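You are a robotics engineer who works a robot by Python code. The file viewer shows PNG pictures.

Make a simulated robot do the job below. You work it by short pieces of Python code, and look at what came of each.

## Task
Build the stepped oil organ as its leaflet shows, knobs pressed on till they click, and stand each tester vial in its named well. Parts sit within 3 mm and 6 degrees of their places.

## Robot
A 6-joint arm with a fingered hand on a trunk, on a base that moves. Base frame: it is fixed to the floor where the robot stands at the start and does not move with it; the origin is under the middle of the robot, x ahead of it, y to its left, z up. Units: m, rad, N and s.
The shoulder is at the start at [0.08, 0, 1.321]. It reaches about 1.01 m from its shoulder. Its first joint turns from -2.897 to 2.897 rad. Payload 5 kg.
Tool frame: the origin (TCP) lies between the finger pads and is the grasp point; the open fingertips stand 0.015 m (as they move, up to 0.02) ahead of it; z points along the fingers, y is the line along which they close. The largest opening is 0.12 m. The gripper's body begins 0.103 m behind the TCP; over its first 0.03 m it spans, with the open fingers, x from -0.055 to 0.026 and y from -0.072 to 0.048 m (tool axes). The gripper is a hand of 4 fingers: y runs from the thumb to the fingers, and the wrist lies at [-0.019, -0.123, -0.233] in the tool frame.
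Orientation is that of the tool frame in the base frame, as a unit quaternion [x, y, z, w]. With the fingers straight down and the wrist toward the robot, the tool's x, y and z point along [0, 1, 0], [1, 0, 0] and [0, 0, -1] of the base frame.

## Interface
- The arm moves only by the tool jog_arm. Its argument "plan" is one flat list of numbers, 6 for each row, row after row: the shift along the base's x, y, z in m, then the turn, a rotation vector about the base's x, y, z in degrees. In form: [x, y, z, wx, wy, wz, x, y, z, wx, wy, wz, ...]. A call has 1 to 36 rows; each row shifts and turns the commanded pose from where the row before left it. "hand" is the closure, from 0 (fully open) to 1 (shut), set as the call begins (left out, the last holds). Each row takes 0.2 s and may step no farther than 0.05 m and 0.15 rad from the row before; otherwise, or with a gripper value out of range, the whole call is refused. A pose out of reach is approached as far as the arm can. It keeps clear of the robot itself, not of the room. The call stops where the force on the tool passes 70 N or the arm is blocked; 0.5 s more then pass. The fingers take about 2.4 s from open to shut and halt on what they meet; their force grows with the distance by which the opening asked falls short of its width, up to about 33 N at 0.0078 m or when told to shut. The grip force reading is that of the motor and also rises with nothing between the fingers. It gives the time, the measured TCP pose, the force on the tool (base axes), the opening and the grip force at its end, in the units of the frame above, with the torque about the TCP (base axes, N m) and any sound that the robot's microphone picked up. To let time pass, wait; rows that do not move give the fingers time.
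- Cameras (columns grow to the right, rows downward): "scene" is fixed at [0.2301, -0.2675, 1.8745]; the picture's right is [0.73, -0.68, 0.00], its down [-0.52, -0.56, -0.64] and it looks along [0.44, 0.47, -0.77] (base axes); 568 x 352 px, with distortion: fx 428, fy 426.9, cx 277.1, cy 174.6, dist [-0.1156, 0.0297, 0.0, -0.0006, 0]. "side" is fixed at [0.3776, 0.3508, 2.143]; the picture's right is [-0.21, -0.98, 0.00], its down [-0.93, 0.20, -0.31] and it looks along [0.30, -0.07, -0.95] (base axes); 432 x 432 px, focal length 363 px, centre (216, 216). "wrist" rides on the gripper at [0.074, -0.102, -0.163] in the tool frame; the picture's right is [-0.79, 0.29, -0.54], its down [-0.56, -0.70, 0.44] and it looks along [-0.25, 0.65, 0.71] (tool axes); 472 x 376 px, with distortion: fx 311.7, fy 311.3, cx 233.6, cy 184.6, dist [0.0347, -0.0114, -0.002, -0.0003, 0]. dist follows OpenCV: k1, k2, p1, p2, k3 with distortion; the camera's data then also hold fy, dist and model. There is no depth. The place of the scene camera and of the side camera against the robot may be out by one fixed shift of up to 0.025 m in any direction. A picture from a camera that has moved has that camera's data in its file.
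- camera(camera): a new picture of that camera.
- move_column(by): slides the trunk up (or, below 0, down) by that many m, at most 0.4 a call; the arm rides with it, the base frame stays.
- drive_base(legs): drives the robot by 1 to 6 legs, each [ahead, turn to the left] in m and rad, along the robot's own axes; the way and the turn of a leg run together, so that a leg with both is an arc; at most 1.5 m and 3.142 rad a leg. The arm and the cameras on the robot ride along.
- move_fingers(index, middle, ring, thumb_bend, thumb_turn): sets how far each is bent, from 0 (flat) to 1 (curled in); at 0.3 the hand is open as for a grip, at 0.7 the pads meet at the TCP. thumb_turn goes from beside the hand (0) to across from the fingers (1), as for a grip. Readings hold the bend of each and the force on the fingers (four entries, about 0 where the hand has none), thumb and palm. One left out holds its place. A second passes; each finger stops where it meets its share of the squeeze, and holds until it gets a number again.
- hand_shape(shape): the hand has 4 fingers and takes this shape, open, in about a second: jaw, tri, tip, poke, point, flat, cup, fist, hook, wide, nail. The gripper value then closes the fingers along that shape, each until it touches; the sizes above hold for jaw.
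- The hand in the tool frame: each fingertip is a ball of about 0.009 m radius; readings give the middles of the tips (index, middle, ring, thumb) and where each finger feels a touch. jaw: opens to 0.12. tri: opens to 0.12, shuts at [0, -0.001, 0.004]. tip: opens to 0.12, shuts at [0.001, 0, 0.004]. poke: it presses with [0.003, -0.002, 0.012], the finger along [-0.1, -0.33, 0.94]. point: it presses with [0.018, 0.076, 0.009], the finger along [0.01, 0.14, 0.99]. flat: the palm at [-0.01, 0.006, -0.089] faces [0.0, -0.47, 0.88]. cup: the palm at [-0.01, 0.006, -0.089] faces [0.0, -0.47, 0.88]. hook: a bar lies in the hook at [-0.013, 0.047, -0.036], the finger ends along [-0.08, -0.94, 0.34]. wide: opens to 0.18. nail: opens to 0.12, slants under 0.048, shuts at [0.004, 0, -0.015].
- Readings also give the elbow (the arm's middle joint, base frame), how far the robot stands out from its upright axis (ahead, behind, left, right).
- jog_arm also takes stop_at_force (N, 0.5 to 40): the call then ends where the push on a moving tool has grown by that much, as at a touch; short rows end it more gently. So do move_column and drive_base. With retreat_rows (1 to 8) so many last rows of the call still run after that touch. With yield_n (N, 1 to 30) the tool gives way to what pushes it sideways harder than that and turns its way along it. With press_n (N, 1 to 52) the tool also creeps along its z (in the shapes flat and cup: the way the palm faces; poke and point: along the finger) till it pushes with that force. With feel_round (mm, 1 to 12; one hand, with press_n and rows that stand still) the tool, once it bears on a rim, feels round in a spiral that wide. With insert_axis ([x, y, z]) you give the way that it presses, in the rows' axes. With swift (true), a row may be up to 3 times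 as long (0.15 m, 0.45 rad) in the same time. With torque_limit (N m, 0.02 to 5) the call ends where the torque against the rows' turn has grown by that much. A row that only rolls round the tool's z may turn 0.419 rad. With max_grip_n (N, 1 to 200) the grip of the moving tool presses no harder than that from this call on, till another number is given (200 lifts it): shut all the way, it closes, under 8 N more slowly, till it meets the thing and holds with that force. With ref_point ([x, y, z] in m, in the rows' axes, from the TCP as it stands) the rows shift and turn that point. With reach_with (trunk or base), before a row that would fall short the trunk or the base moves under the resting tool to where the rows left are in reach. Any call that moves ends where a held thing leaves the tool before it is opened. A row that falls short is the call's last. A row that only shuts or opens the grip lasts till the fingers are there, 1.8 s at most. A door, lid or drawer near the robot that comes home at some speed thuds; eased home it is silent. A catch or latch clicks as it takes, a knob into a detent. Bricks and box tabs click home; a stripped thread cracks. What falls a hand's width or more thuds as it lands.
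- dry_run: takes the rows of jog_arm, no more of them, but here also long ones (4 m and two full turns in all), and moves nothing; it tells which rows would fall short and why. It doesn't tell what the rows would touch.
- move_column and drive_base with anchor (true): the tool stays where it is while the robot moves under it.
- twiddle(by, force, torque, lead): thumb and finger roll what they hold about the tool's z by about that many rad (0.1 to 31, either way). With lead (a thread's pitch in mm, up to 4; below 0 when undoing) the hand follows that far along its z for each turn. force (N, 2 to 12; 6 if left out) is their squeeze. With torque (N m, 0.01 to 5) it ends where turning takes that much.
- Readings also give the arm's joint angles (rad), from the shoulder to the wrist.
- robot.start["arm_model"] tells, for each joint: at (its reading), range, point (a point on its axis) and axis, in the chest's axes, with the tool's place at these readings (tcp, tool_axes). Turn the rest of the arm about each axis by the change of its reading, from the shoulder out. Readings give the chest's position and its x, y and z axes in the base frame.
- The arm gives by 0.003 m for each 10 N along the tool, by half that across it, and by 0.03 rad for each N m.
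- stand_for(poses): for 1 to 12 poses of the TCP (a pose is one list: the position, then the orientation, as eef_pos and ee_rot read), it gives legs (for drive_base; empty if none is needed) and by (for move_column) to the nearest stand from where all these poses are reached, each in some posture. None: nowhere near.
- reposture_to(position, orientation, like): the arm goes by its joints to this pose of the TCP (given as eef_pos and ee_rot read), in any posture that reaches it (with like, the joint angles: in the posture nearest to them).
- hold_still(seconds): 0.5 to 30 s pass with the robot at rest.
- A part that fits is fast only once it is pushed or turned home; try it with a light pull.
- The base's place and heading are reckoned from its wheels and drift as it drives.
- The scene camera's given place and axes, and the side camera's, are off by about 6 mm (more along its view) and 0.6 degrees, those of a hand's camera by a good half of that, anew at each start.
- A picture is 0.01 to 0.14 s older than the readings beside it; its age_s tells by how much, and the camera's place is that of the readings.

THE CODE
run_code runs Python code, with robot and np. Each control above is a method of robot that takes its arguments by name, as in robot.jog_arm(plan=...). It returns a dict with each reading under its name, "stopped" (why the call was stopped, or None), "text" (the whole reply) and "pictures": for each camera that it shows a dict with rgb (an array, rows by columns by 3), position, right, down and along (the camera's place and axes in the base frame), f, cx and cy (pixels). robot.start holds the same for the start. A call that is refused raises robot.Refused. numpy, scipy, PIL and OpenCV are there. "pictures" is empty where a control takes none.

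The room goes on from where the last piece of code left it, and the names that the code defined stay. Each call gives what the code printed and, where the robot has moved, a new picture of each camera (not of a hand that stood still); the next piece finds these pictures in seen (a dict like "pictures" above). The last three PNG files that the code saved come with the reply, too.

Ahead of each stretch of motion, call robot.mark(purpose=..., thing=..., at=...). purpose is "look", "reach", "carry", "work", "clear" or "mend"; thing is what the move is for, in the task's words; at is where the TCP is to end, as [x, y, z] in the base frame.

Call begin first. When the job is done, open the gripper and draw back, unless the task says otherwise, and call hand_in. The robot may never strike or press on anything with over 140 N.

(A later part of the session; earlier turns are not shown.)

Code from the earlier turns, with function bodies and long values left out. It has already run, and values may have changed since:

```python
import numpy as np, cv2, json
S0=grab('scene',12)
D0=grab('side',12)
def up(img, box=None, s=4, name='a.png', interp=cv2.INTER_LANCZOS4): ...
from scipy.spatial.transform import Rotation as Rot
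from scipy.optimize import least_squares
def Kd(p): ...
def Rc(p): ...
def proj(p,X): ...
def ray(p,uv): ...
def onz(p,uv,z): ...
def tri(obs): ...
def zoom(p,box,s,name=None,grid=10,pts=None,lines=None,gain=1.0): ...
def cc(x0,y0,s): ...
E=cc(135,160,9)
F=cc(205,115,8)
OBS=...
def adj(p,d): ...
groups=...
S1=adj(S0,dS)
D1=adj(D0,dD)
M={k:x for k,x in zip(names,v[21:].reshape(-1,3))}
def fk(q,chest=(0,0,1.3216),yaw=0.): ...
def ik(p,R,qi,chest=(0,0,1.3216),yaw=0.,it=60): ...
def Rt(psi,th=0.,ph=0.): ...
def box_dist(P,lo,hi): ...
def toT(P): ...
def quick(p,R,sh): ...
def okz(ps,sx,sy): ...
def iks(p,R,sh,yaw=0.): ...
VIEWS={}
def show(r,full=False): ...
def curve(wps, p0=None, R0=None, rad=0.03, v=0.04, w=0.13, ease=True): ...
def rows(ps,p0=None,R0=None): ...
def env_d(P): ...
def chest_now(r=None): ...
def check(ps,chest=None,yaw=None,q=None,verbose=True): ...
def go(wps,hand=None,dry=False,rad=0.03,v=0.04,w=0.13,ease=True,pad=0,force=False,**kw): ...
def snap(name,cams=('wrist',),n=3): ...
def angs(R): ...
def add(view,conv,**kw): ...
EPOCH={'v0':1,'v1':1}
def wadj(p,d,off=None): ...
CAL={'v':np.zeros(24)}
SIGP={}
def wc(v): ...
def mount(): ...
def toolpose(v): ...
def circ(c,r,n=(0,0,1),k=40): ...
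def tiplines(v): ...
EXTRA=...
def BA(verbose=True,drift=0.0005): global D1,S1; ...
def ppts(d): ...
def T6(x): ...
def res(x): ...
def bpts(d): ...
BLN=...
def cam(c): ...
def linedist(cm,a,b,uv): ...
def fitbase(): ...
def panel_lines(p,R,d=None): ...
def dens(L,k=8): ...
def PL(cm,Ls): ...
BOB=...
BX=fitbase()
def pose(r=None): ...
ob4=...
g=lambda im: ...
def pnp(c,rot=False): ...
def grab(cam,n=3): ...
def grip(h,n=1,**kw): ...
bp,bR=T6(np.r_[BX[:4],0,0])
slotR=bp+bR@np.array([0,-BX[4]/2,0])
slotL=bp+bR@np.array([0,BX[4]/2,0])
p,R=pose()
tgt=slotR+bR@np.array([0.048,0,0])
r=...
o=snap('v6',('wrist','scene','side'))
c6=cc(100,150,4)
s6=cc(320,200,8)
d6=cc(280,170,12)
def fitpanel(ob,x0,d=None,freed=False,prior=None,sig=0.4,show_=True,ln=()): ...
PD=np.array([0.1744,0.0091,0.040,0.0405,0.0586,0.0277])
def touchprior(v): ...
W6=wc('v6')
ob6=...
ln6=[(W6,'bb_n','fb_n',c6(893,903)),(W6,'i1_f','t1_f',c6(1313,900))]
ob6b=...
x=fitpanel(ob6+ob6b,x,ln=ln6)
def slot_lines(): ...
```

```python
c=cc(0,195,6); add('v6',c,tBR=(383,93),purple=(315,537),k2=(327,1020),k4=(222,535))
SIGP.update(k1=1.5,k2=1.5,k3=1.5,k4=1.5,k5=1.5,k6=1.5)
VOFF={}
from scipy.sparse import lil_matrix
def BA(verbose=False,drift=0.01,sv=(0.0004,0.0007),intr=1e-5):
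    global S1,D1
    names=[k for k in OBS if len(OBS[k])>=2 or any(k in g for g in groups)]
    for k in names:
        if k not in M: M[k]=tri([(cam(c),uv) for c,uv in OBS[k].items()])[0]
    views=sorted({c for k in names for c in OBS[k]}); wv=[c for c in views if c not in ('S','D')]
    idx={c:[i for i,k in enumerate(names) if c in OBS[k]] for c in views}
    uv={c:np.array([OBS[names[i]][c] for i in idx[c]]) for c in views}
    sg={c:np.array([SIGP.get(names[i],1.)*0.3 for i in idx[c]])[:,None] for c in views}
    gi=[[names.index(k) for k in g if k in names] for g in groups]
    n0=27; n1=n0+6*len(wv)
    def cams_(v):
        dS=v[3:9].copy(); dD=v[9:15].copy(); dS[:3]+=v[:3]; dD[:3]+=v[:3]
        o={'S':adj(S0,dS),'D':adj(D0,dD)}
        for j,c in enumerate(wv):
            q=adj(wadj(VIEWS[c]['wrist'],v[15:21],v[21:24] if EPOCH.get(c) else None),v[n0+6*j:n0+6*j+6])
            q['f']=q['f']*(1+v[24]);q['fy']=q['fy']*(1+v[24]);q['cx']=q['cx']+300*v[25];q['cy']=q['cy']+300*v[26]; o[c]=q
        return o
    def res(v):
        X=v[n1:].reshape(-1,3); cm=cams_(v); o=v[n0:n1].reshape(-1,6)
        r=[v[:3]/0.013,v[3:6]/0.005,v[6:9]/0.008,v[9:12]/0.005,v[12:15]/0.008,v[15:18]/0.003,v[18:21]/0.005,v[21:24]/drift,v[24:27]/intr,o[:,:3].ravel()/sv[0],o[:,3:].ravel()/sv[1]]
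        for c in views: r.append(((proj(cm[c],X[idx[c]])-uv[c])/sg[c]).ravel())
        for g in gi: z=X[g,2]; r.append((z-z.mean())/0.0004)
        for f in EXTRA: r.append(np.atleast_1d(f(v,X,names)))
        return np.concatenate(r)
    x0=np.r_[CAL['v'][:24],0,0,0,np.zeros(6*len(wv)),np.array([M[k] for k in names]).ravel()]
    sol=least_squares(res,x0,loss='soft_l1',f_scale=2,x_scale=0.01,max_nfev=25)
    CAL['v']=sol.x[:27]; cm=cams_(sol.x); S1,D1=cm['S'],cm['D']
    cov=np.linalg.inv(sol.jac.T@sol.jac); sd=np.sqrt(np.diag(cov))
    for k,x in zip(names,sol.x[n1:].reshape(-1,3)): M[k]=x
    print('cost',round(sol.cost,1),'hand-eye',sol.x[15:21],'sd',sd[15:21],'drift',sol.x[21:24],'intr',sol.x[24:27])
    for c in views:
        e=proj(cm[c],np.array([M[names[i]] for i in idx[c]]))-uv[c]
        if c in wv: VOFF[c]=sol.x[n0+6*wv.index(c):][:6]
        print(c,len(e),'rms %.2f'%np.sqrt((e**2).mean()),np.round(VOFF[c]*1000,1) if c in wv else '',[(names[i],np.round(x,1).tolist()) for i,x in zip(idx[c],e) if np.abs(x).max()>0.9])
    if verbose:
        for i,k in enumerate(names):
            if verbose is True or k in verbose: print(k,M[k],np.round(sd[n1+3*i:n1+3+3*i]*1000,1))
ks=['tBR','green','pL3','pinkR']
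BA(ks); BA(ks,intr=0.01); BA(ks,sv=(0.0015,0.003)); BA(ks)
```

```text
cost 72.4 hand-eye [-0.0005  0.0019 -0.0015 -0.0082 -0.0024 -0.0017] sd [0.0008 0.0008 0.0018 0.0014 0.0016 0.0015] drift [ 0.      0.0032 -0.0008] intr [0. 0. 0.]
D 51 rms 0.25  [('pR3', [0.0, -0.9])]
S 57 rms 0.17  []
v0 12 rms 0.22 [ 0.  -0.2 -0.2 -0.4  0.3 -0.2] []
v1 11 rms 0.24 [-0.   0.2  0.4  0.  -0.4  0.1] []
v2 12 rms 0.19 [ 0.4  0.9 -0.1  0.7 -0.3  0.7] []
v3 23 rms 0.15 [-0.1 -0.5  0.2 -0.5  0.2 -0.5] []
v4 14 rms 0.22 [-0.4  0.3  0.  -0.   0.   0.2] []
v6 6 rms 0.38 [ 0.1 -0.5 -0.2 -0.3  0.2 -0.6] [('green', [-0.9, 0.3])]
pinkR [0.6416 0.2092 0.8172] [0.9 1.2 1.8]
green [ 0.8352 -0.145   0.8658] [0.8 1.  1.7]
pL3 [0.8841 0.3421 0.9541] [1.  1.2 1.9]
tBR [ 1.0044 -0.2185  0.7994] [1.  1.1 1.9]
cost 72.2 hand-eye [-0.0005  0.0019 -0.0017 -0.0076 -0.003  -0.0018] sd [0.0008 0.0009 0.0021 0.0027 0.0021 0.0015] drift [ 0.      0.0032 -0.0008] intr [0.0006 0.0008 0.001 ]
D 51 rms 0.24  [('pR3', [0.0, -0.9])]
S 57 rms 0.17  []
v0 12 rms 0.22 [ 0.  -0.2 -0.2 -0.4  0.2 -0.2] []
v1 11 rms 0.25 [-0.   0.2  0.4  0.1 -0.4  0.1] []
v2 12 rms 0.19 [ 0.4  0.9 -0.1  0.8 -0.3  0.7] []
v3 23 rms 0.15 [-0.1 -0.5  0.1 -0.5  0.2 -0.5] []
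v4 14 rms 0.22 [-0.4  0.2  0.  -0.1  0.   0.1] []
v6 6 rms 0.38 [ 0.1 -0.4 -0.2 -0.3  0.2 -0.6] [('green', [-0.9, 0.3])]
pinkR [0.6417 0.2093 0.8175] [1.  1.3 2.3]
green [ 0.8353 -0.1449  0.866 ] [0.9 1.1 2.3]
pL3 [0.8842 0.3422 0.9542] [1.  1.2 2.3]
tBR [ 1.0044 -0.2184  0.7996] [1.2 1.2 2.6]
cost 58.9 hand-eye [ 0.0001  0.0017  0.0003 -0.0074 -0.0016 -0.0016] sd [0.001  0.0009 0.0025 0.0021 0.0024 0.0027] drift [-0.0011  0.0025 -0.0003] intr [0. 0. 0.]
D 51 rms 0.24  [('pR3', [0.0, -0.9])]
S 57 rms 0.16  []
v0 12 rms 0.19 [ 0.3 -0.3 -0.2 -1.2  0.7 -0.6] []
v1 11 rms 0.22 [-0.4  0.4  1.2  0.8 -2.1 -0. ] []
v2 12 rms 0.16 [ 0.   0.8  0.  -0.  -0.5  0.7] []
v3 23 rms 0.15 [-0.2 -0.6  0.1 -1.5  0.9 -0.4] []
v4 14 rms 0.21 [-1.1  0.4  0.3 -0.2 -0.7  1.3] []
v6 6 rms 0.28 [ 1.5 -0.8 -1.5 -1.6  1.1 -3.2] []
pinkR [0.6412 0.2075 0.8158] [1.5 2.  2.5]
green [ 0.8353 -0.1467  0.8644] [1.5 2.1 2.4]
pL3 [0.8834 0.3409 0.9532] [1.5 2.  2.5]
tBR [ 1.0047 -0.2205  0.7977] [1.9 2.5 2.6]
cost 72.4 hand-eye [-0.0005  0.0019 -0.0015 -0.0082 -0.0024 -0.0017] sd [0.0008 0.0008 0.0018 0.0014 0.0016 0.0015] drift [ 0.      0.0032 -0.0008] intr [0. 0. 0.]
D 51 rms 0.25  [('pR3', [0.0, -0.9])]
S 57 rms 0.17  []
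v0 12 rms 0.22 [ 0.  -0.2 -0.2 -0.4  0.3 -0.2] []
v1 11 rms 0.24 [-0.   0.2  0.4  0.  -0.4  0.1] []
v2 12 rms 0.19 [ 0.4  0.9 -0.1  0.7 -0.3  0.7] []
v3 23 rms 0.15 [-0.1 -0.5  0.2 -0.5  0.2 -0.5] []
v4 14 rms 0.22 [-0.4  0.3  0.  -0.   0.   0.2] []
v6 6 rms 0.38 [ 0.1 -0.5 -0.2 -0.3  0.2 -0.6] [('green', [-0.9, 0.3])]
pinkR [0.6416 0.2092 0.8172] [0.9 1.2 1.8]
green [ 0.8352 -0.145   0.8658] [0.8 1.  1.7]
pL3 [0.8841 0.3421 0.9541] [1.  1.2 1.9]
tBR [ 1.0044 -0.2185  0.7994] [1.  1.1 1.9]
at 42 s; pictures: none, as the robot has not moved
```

```python
def cam(c):
    if c=='S': return S1
    if c=='D': return D1
    return adj(wc(c),VOFF[c]) if c in VOFF else wc(c)
def toolw(v):
    p,R=toolpose(v)
    if v in VOFF:
        d=VOFF[v]; c=wc(v)['position']; Q=Rot.from_rotvec(d[3:]).as_matrix(); return c+d[:3]+Q@(p-c),Q@R
    return p,R
def touchprior(v,s=0.0005):
    p,R=toolw(v); T=[p+R@np.array(t) for t in VIEWS[v]['r']['touch'] if t is not None]
    def f(x):
        pp,RR=T6(x); ys=[((t-pp)@RR)[1] for t in T]
        return np.array([(np.mean(ys[:-1])+ys[-1])/2/s])
    return f
BOB=[o for o in BOB if not o[1].startswith('c')]
BOB+=[('v6','RBp',c6(341,663)),('v6','RBp0',c6(352,686))]
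def fitbase():
    cms={c:cam(c) for c in {o[0] for o in BOB+BLN}}
    def res(x):
        p,R=T6(np.r_[x[:4],0,0]); P={k:p+R@np.array(v) for k,v in bpts(x[4:]).items()}
        return np.r_[np.r_[np.concatenate([proj(cms[c],P[k])[0]-uv for c,k,uv in BOB]),[linedist(cms[c],P[a],P[b],uv) for c,a,b,uv in BLN]]/0.4,x[8]-0.28,x[9]-0.2]
    sol=least_squares(res,[0.7,0,0.81,-0.055,0.24,0.02,0.19,0.018,0.28,0.2],loss='soft_l1')
    print(sol.x,np.degrees(sol.x[3]),np.round(sol.fun*0.4,1)); return sol.x
BX=fitbase()
bp,bR=T6(np.r_[BX[:4],0,0]); slotR=bp+bR@np.array([0,-BX[4]/2,0]); slotL=bp+bR@np.array([0,BX[4]/2,0]); print(slotR,slotL)
# panel dimensions from three views
def swap(ob,old,new): return [((new,)+o[1:]) for o in ob]
W6=cam('v6'); ob6=swap(ob6,0,W6); ln6=swap(ln6,0,W6); ob4=swap([o for o in ob4 if o[1]!='i1_f'],0,cam('v4'))
c=cc(80,225,6)
ob3=[(cam('v3'),k,c(*xy)) for k,xy in dict(bt_n=(70,180),t3_n=(441,291),bt_f=(109,131),t3_f=(471,234),i2_n=(492,425),i2_f=(517,368),i1_n=(866,640),t1_n=(1222,753),t1_f=(1230,689),bb_n=(275,520),p3=(216,98),p2=(665,358)).items()]
ob3+=[(S1,'p1',F(645,580)),(S1,'p2',F(766,430)),(S1,'p3',F(887,281)),(D1,'p1',E(704,545)),(D1,'p2',E(685,380)),(S1,'fb_f',F(592,737)),(S1,'t1_f',F(588,672)),(S1,'t2_f',F(711,528)),(S1,'t3_f',F(833,375)),(S1,'bt_f',F(942,302))]
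ob6b=[(S1,'bt_n',s6(722,455)),(S1,'bt_f',s6(742,474)),(S1,'p1',s6(318,785)),(D1,'bt_n',d6(556,185)),(D1,'p3',d6(618,238))]
tp=touchprior('v6')
def res(x):
    P=ppts(x[18:]); r=[]
    for j,ob in enumerate((ob3,ob4,ob6+ob6b)):
        p,R=T6(x[6*j:6*j+6]); r+=[(proj(cm,p+R@np.array(P[k]))[0]-uv)/0.4 for cm,k,uv in ob]
    r.append([linedist(cm,p+R@np.array(P[a]),p+R@np.array(P[b]),uv)/0.4 for cm,a,b,uv in ln6])
    r+=[tp(x[12:18]),[x[4]/0.002,x[10]/0.002,(x[2]-x[8])/0.0003]]
    return np.concatenate(r)
sol=least_squares(res,np.r_[0.822,0.289,0.81,-0.05,0,0,0.825,0.289,0.81,-0.05,0,0,x[:6],PD],loss='soft_l1',x_scale=0.01)
for j in range(3): print(sol.x[6*j:6*j+3],np.degrees(sol.x[6*j+3:6*j+6]))
PD=sol.x[18:]; print(PD,np.round(sol.fun*0.4,1)); x6=sol.x[12:18]
zoom(VIEWS['v6']['wrist'],(160,180,440,376),5,'a.png',grid=20,gain=1.2,lines=PL(W6,panel_lines(*T6(x6))[:1]+[slot_lines()[1],slot_lines()[3]]))
zoom(VIEWS['v6']['scene'],(320,240,430,345),8,'b.png',gain=1.3,lines=PL(S1,panel_lines(*T6(x6))+[slot_lines()[1]]))
```

```text
[ 0.6996  0.0036  0.821  -0.058   0.2365  0.0214  0.185   0.0143  0.28    0.2   ] -3.321264273848204 [-0.2 -0.   0.2  0.   0.5  0.   0.3 -0.5 -0.3 -0.3  0.4  0.2  0.2 -0.1 -0.5 -0.2  0.3  0.4  0.1 -0.1 -0.5  0.7 -0.5 -0.4  0.5  0.   0.4  0.2 -0.2 -0.9 -1.1
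 -0.6 -0.  -0.3 -0.8  0.2 -0.4  0.4  0.1 -0.6  0.1 -0.9 -0.   0.8 -0.1  0.5  0.3 -0.4  0.  -0.8 -0.2  0.4 -0.5  0.1  0.5 -0.5 -0.4 -0.8 -0.4  1.2 -1.3 -0.4
 -0.4  0.2  0.9  0.1  2.3  2.   0.7 -0.2 -0.2 -0.3 -0.1  0.2  0.5  0.   0.   0. ]
[ 0.6927 -0.1144  0.821 ] [0.7064 0.1217 0.821 ]
[0.8224 0.2873 0.809 ] [-3.4249 -0.1143  0.3847]
[0.8257 0.2868 0.8089] [-3.5261 -0.0504 -0.0878]
[ 0.6898 -0.0914  0.8579] [-8.9341  2.086   7.2108]
[0.1733 0.0091 0.0393 0.0396 0.0581 0.0275] [ 0.1  0.6  0.1  0.1 -0.  -0.   0.2 -0.  -0.3 -0.6 -0.1 -0.2 -0.4 -0.8  0.1 -0.1  0.5  0.4  0.6  0.6 -0.2 -0.2 -0.4  0.6 -0.3  0.2 -0.2  0.4 -0.   0.4 -0.1
 -0.5 -0.3 -0.6 -0.  -0.3  0.5  0.2  0.  -0.  -0.   0.6  0.5  0.2  0.1 -0.2 -0.3 -0.   0.   0.1  0.1 -0.1  0.2  0.   0.1 -0.1 -0.   0.2 -0.2 -0.   0.1 -0.8
  0.3  0.2 -0.5 -0.   0.1  0.   0.3  0.6 -0.  -1.1 -0.2  0.2 -0.1 -0.5 -0.6 -0.2 -0.5  0.4  0.1  0.1 -0.4  0.1  0.2 -0.1  0.2 -0.6 -0.4 -0.4 -0.2  0.2]
at 42 s; pictures: a.png, b.png
```

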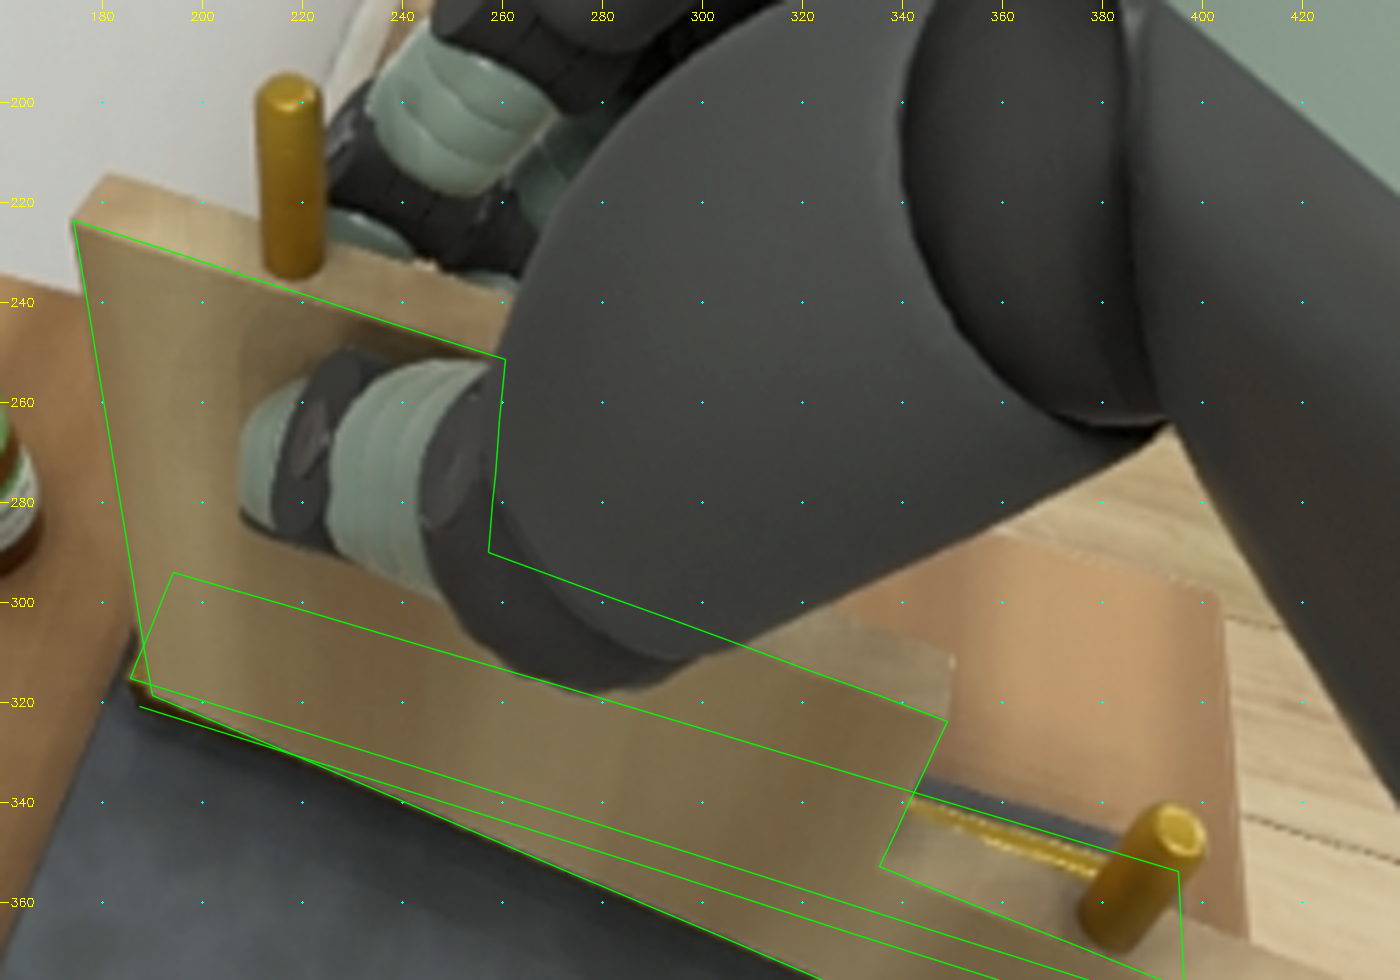

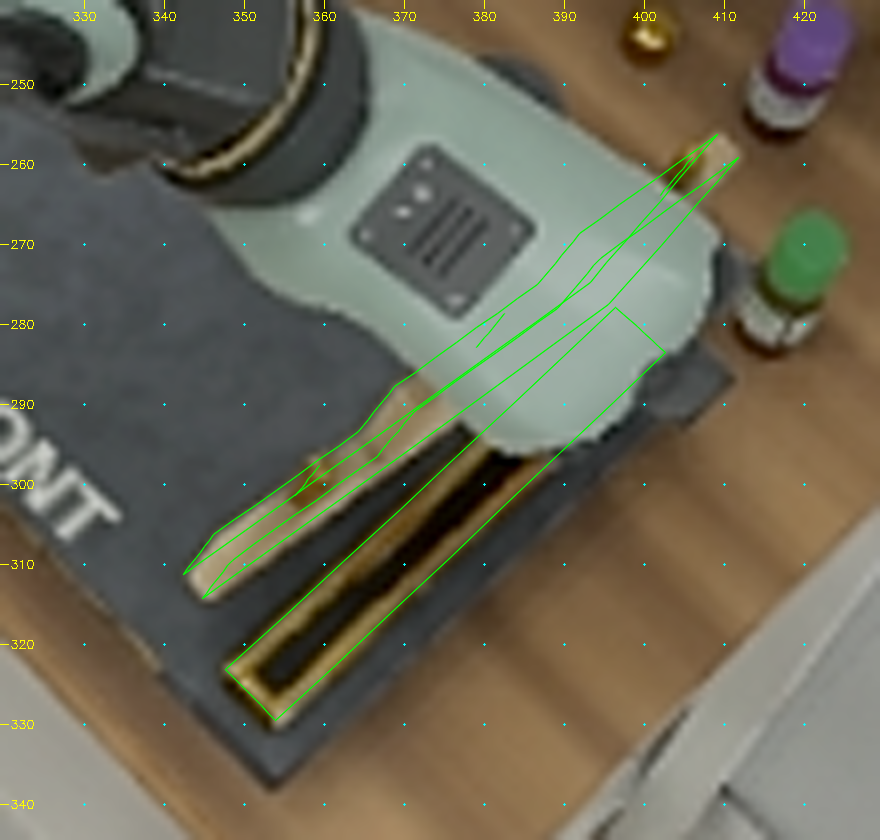

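```python
def retarget(v,obj,tgt):
    # tool pose (in the robot's readings) that takes the held object from obj to tgt
    pw,Rw=toolw(v); po,Ro=obj; pt,Rt_=tgt; Q=Rt_@Ro.T
    pn=pt+Q@(pw-po); p,R=toolpose(v)
    return p+(pn-pw),Q@R
t=slotR.copy(); t[2]=BX[2]+BX[7]+0.006
pn,Rn=retarget('v6',T6(x6),(t,bR)); print(pn,angs(Rn))
r=go([(pn+[0,0,0.008],Rn,0.005),(pn,Rn)],v=0.012,w=0.06,pad=1); print(r['fingertips'],pose()[0]-pn,angs(pose()[1]))
o=snap('v7',('wrist','scene','side'))
pw,Rw=toolw('v6'); po,Ro=T6(x6); inh=((po-pw)@Rw,Rw.T@Ro)
VOFF['v7']=VOFF['v6']
pw,Rw=toolw('v7'); pred=(pw+Rw@inh[0],Rw@inh[1])
zoom(o['wrist'],(160,180,440,376),5,'a.png',grid=20,gain=1.2,lines=PL(cam('v7'),panel_lines(*pred)[:1]+[slot_lines()[1],slot_lines()[3]]))
zoom(o['wrist'],(160,180,440,376),5,'b.png',grid=0,gain=1.2)
zoom(o['scene'],(320,240,430,345),8,'c.png',gain=1.3)
```

```text
[ 0.7421 -0.1201  0.9435] [-82.14  36.23   8.91]
rows 6 ikerr 0.0000 maxdq 0.06 limit margin 0.93 min|q6| 0.83 leaflet 0.082 wall 0.288 arm-table 0.237 q [ 1.27  0.22  0.    1.59  0.03 -0.83  0.76]
t 43.6 stop: None p [ 0.7417 -0.123   0.9441] ang [-82.04  36.21   8.98] F [0.7, -0.7, -0.2] T [0.03, 0.0, 0.01] w 0.002 gf 33.0
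    touch : [[0.0083, 0.0036, 0.0043], [-0.0085, 0.0024, 0.0038], None, [0.0021, -0.0072, 0.0044]]
    joints allow a turn about the tool's z of : [2.618, -2.618]
[[0.0071, 0.0097, 0.0051], [-0.0104, 0.008, 0.0043], [-0.0338, -0.0043, -0.078], [0.0018, -0.0132, 0.0026]] [-0.0004 -0.0029  0.0006] [-82.04  36.21   8.98]
at 44 s; pictures: scene, wrist, side, a.png, b.png, c.png
```

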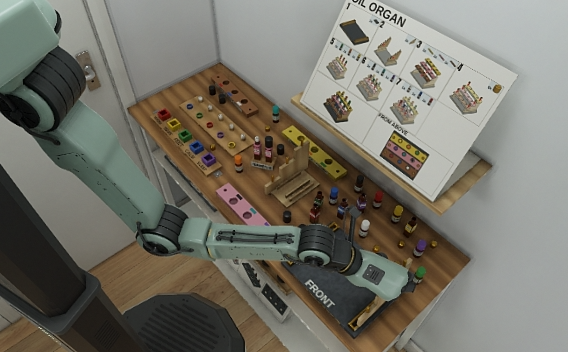

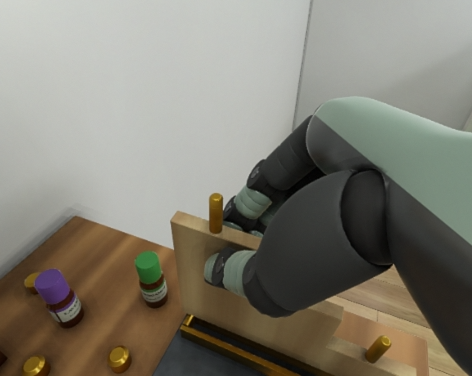

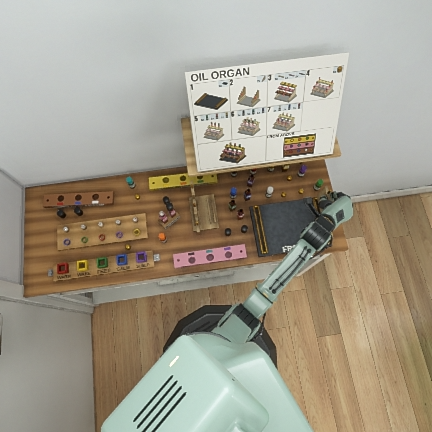

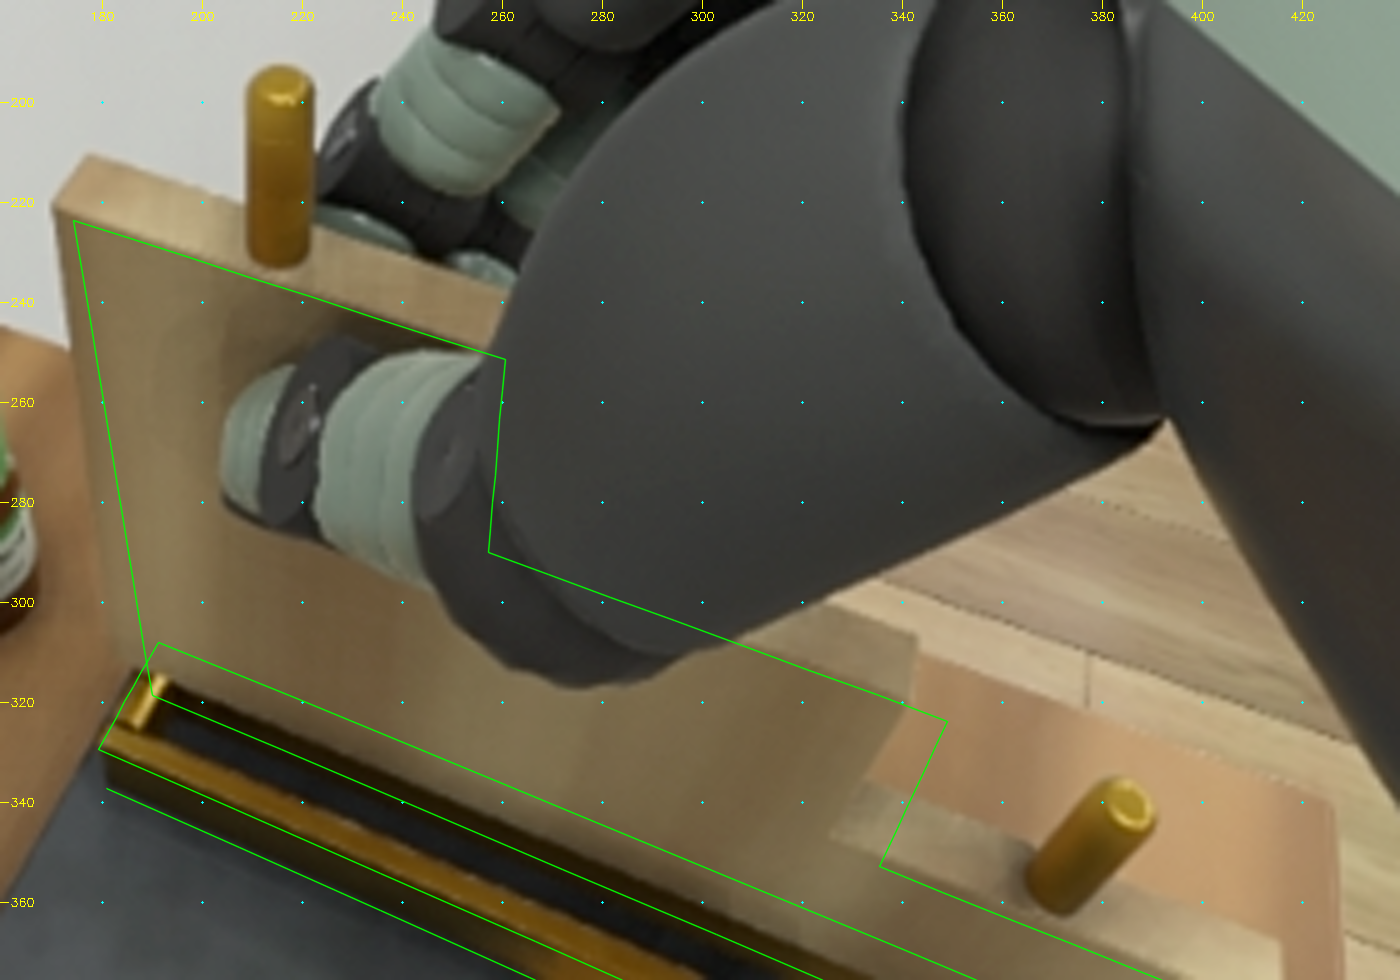

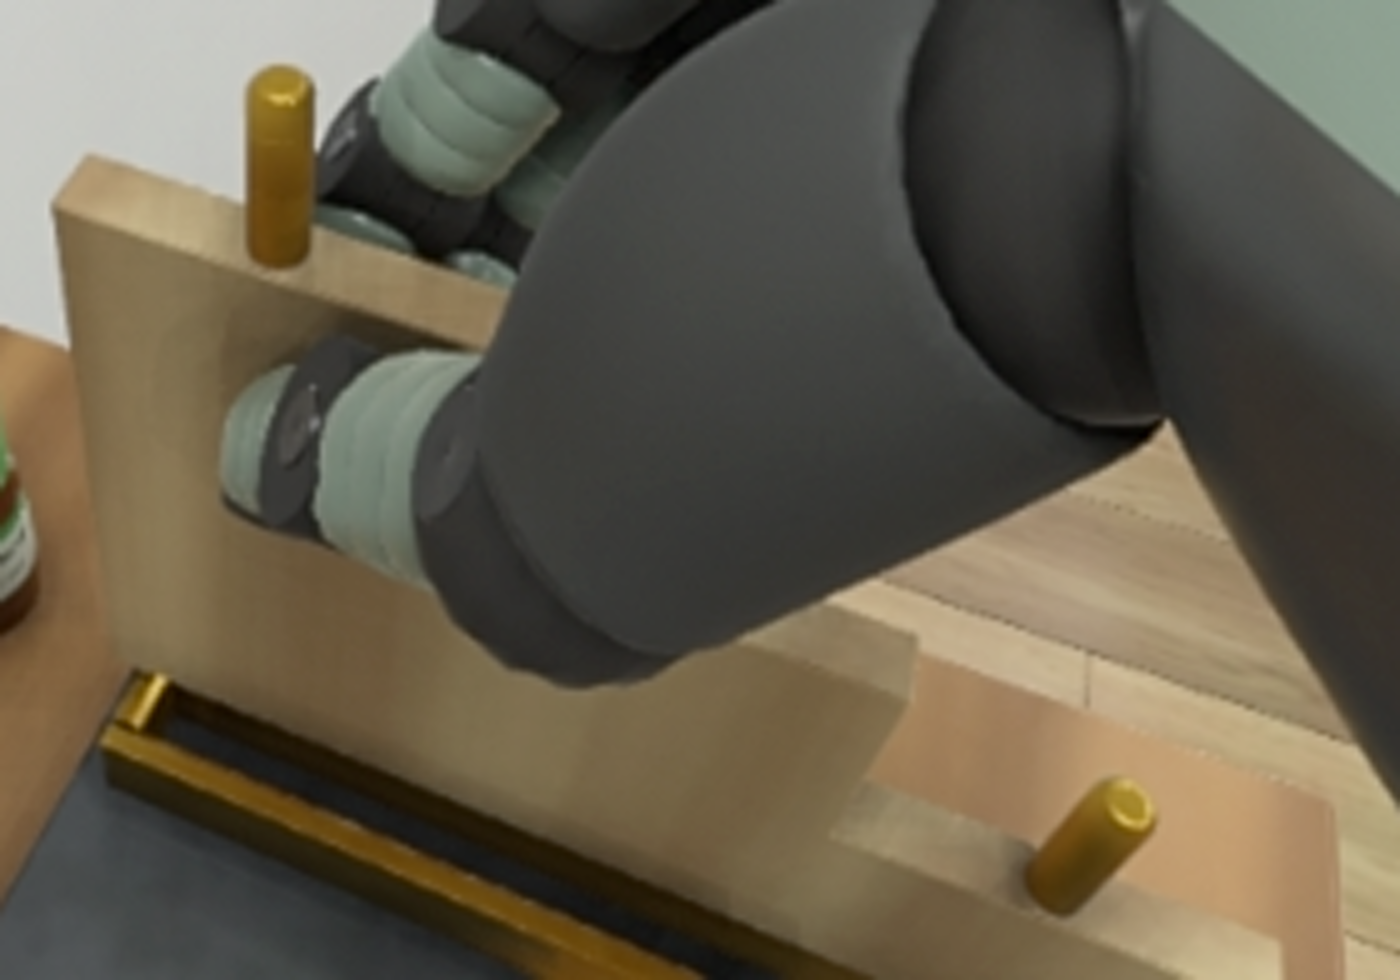

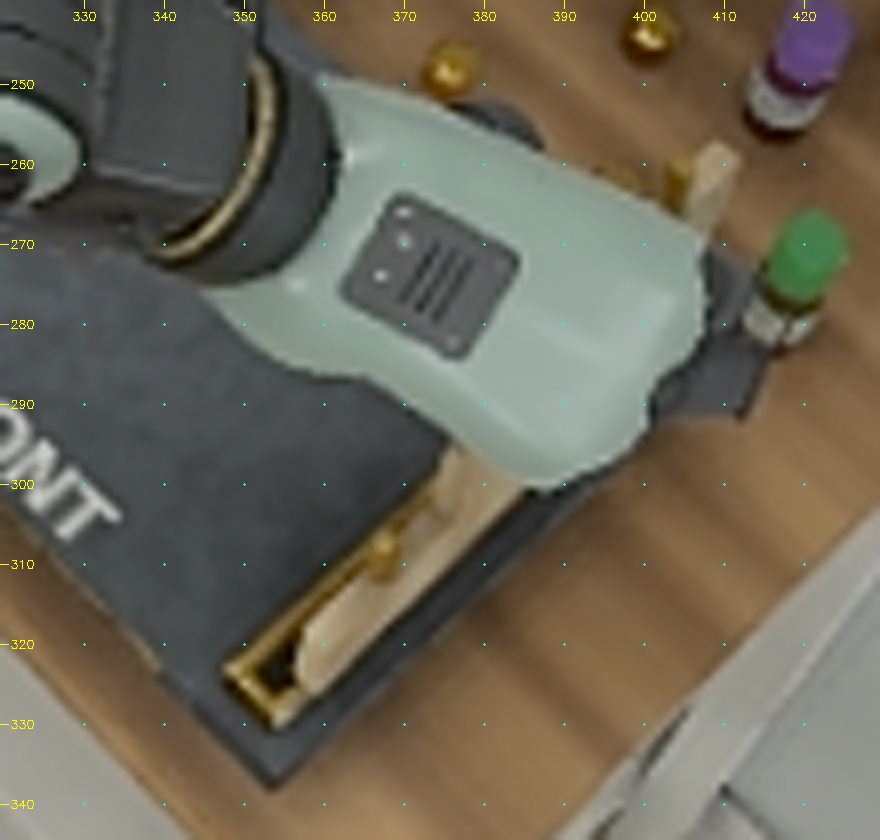

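```python
c7=cc(160,180,5); s7=cc(320,240,8)
zoom(VIEWS['v7']['wrist'],(0,200,190,376),6,'a.png',gain=1.2,pts=proj(cam('v7'),[M[k] for k in ('green','purple','k2','k3','k4','tBR')]))
W7=cam('v7')
ob7=[(W7,k,c7(*xy)) for k,xy in dict(bt_n=(54,205),bt_f=(89,154),p3=(281,84),bb_n=(120,660),t2_n=(908,703),t2_f=(917,636),i1_n=(828,833),p1=(1128,803),t1_f=(1281,943)).items()]
ln7=[(W7,'bb_n','fb_n',c7(878,978))]
ob7b=[(S1,'bt_n',s7(716,141)),(S1,'bt_f',s7(741,158)),(S1,'p1',s7(385,545)),(S1,'fb_f',s7(316,694))]
x7=fitpanel(ob7+ob7b,np.r_[t,BX[3],0,0],ln=ln7,prior=touchprior('v7'))
print((x7[:3]-slotR)@bR)
```

```text
p [ 0.7003 -0.1216  0.841 ] ypr [-2.03 -2.98 -1.53] dims [] sd mm [0.2 0.3 0.3] [0.18 0.21 0.21] res [ 0.  -0.4  0.1  0.2 -0.5  0.4 -1.  -0.3  0.5 -0.4  0.3  0.   1.2 -0.  -0.3 -0.  -0.1  0.1  0.3  0.4  0.2  0.7  0.5 -0.2 -0.3  0.1 -0.3 -0.8]
[ 0.0079 -0.0067  0.02  ]
at 44 s; pictures: a.png
```

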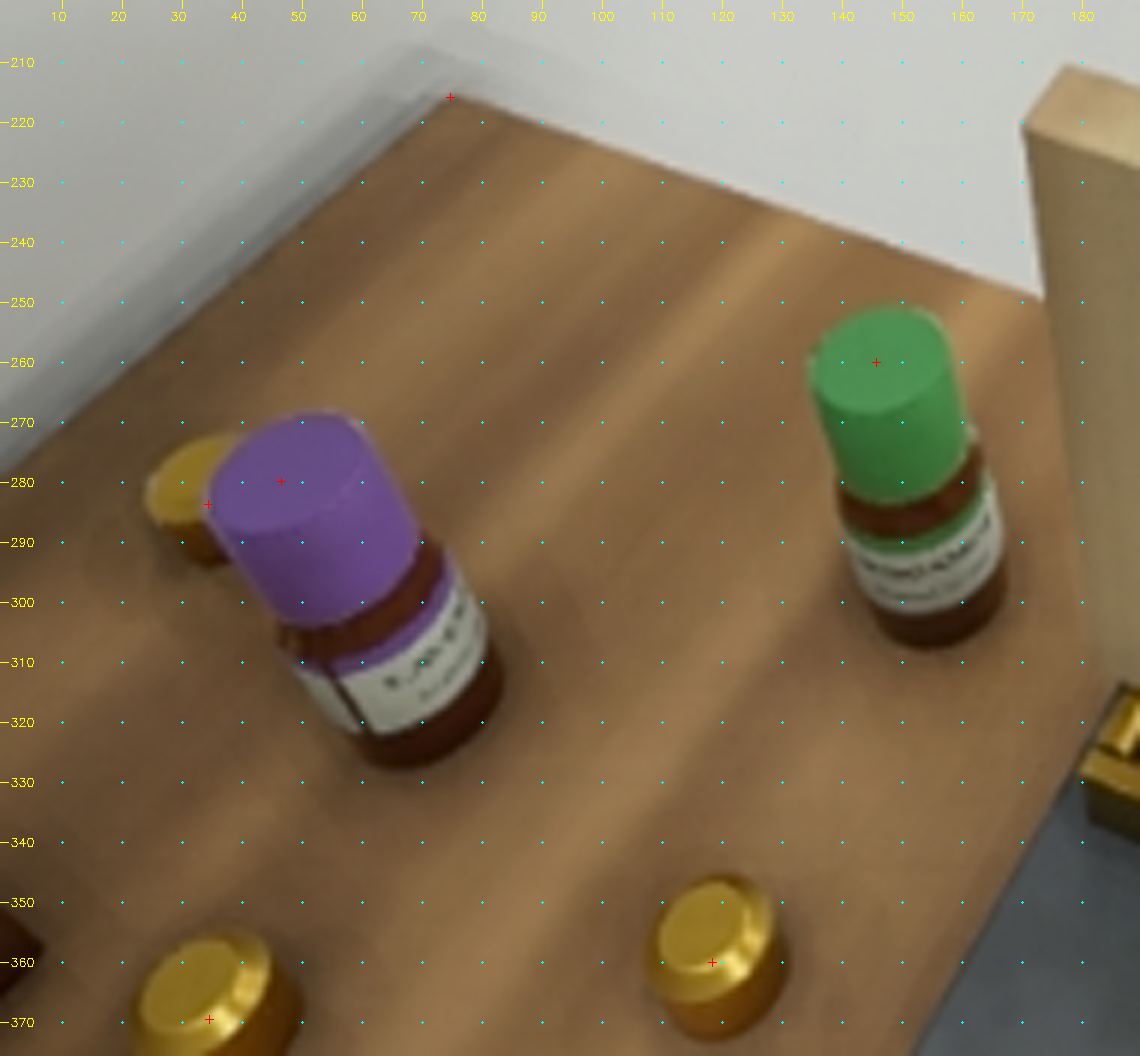

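```python
c=cc(0,200,6); add('v7',c,tBR=(451,92),green=(878,360),purple=(284,472),k3=(717,957))
BA()
BOB+=[('v7','RBp',c7(101,733)),('v7','RBp0',c7(106,782))]; BLN+=[('v7','RBp0','RFp0',c7(540,980)),('v7','RBp','RFp',c7(655,980))]
def setbase():
    global BX,bp,bR,slotR,slotL,ZR
    BX=fitbase(); bp,bR=T6(np.r_[BX[:4],0,0]); slotR=bp+bR@np.array([0,-BX[4]/2,0]); slotL=bp+bR@np.array([0,BX[4]/2,0]); ZR=BX[2]+BX[7]; print(slotR,slotL,ZR)
setbase()
W7=cam('v7'); x7=fitpanel(swap(ob7,0,W7)+swap(ob7b,0,S1),x7,ln=swap(ln7,0,W7),prior=touchprior('v7'))
t=slotR.copy(); t[2]=ZR+0.004
pn,Rn=retarget('v7',T6(x7),(t,bR)); print(pn-pose()[0],angs(Rn))
r=go([(pn,Rn)],v=0.006,w=0.03,pad=1); print(r['fingertips'],pose()[0]-pn,angs(pose()[1]))
def held(vprev,obj,vnew):
    pw,Rw=toolw(vprev); po,Ro=obj; inh=((po-pw)@Rw,Rw.T@Ro)
    if vnew not in VOFF and vprev in VOFF: VOFF[vnew]=VOFF[vprev]
    pw,Rw=toolw(vnew); return (pw+Rw@inh[0],Rw@inh[1])
o=snap('v8',('wrist','scene'))
pred=held('v7',T6(x7),'v8')
zoom(o['wrist'],(160,180,440,376),5,'a.png',grid=20,gain=1.2,lines=PL(cam('v8'),panel_lines(*pred)[:1]+[slot_lines()[1],slot_lines()[3]]))
zoom(o['wrist'],(160,180,440,376),5,'b.png',grid=0,gain=1.2)
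zoom(o['scene'],(320,240,430,345),8,'c.png',gain=1.3)
```

```text
cost 75.1 hand-eye [-0.0004  0.0019 -0.0019 -0.0085 -0.0026 -0.0014] sd [0.0007 0.0008 0.0017 0.0013 0.0015 0.0014] drift [ 0.      0.0032 -0.0009] intr [0. 0. 0.]
D 51 rms 0.25  [('pR3', [0.0, -0.9])]
S 57 rms 0.17  []
v0 12 rms 0.22 [ 0.1 -0.2 -0.2 -0.3  0.2 -0.2] []
v1 11 rms 0.25 [-0.1  0.2  0.4 -0.  -0.4  0.1] []
v2 12 rms 0.20 [ 0.4  0.9 -0.1  0.7 -0.3  0.7] []
v3 23 rms 0.15 [-0.1 -0.5  0.2 -0.5  0.1 -0.5] []
v4 14 rms 0.22 [-0.4  0.2  0.  -0.   0.   0.2] []
v6 6 rms 0.38 [ 0.1 -0.5 -0.1 -0.4  0.1 -0.6] [('green', [-0.9, 0.4])]
v7 4 rms 0.23 [-0.   0.  -0.2  0.1  0.3  0. ] []
[ 0.6994  0.0037  0.8213 -0.0574  0.2367  0.0212  0.1851  0.0146  0.28    0.2   ] -3.28928488322223 [-0.3 -0.   0.2 -0.   0.5 -0.1  0.3 -0.6 -0.3 -0.3  0.4  0.1  0.1 -0.2 -0.5 -0.1  0.4  0.2  0.1 -0.2 -0.5  0.7 -0.4 -0.4  0.6 -0.   0.5  0.3 -0.1 -0.8 -1.
 -0.6  0.  -0.3 -0.8  0.2 -0.4  0.3  0.1 -0.5  0.1 -0.9 -0.   0.8 -0.1  0.5  0.4 -0.4  0.1 -0.8 -0.1  0.4 -0.5  0.1  0.6 -0.5 -0.3 -0.9 -0.4  1.1 -1.4 -0.5
 -0.4  0.3  0.8  0.2  2.2  1.9  0.8 -0.5 -0.2 -0.4 -0.3  1.9  0.4  0.1 -0.1  0.3  0.6  0.1  0.6 -0.9  0.   0. ]
[ 0.6926 -0.1145  0.8213] [0.7062 0.1218 0.8213] 0.8358887048874454
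p [ 0.7    -0.1209  0.8412] ypr [-2.06 -2.89 -1.51] dims [] sd mm [0.2 0.3 0.3] [0.18 0.2  0.21] res [ 0.1 -0.4  0.2  0.3 -0.6  0.4 -0.8 -0.3  0.4 -0.4  0.2 -0.   1.2 -0.1 -0.4 -0.1 -0.1  0.1  0.1  0.4 -0.   0.7  0.2 -0.4 -0.6  0.  -0.3 -0.9]
[-0.0024  0.0026 -0.0036] [-84.59  33.61   6.59]
rows 4 ikerr 0.0000 maxdq 0.02 limit margin 0.98 min|q6| 0.84 leaflet 0.082 wall 0.291 arm-table 0.238 q [ 1.26  0.24  0.    1.59 -0.02 -0.9   0.79]
t 44.7 stop: None p [ 0.7396 -0.1202  0.9398] ang [-85.03  33.71   6.35] F [0.2, 0.0, -0.5] T [-0.03, -0.02, 0.01] w 0.0023 gf 33.0
    touch : [[0.008, 0.0044, 0.0041], [-0.0094, 0.0037, 0.0036], None, [0.0009, -0.0076, 0.0038]]
    joints allow a turn about the tool's z of : [2.618, -2.618]
[[0.0071, 0.0089, 0.0052], [-0.0104, 0.008, 0.0043], [-0.0338, -0.0043, -0.078], [0.0005, -0.0129, 0.0029]] [ 0.0004  0.0002 -0.0008] [-85.03  33.71   6.35]
at 45 s; pictures: scene, wrist, side, a.png, b.png, c.png
```

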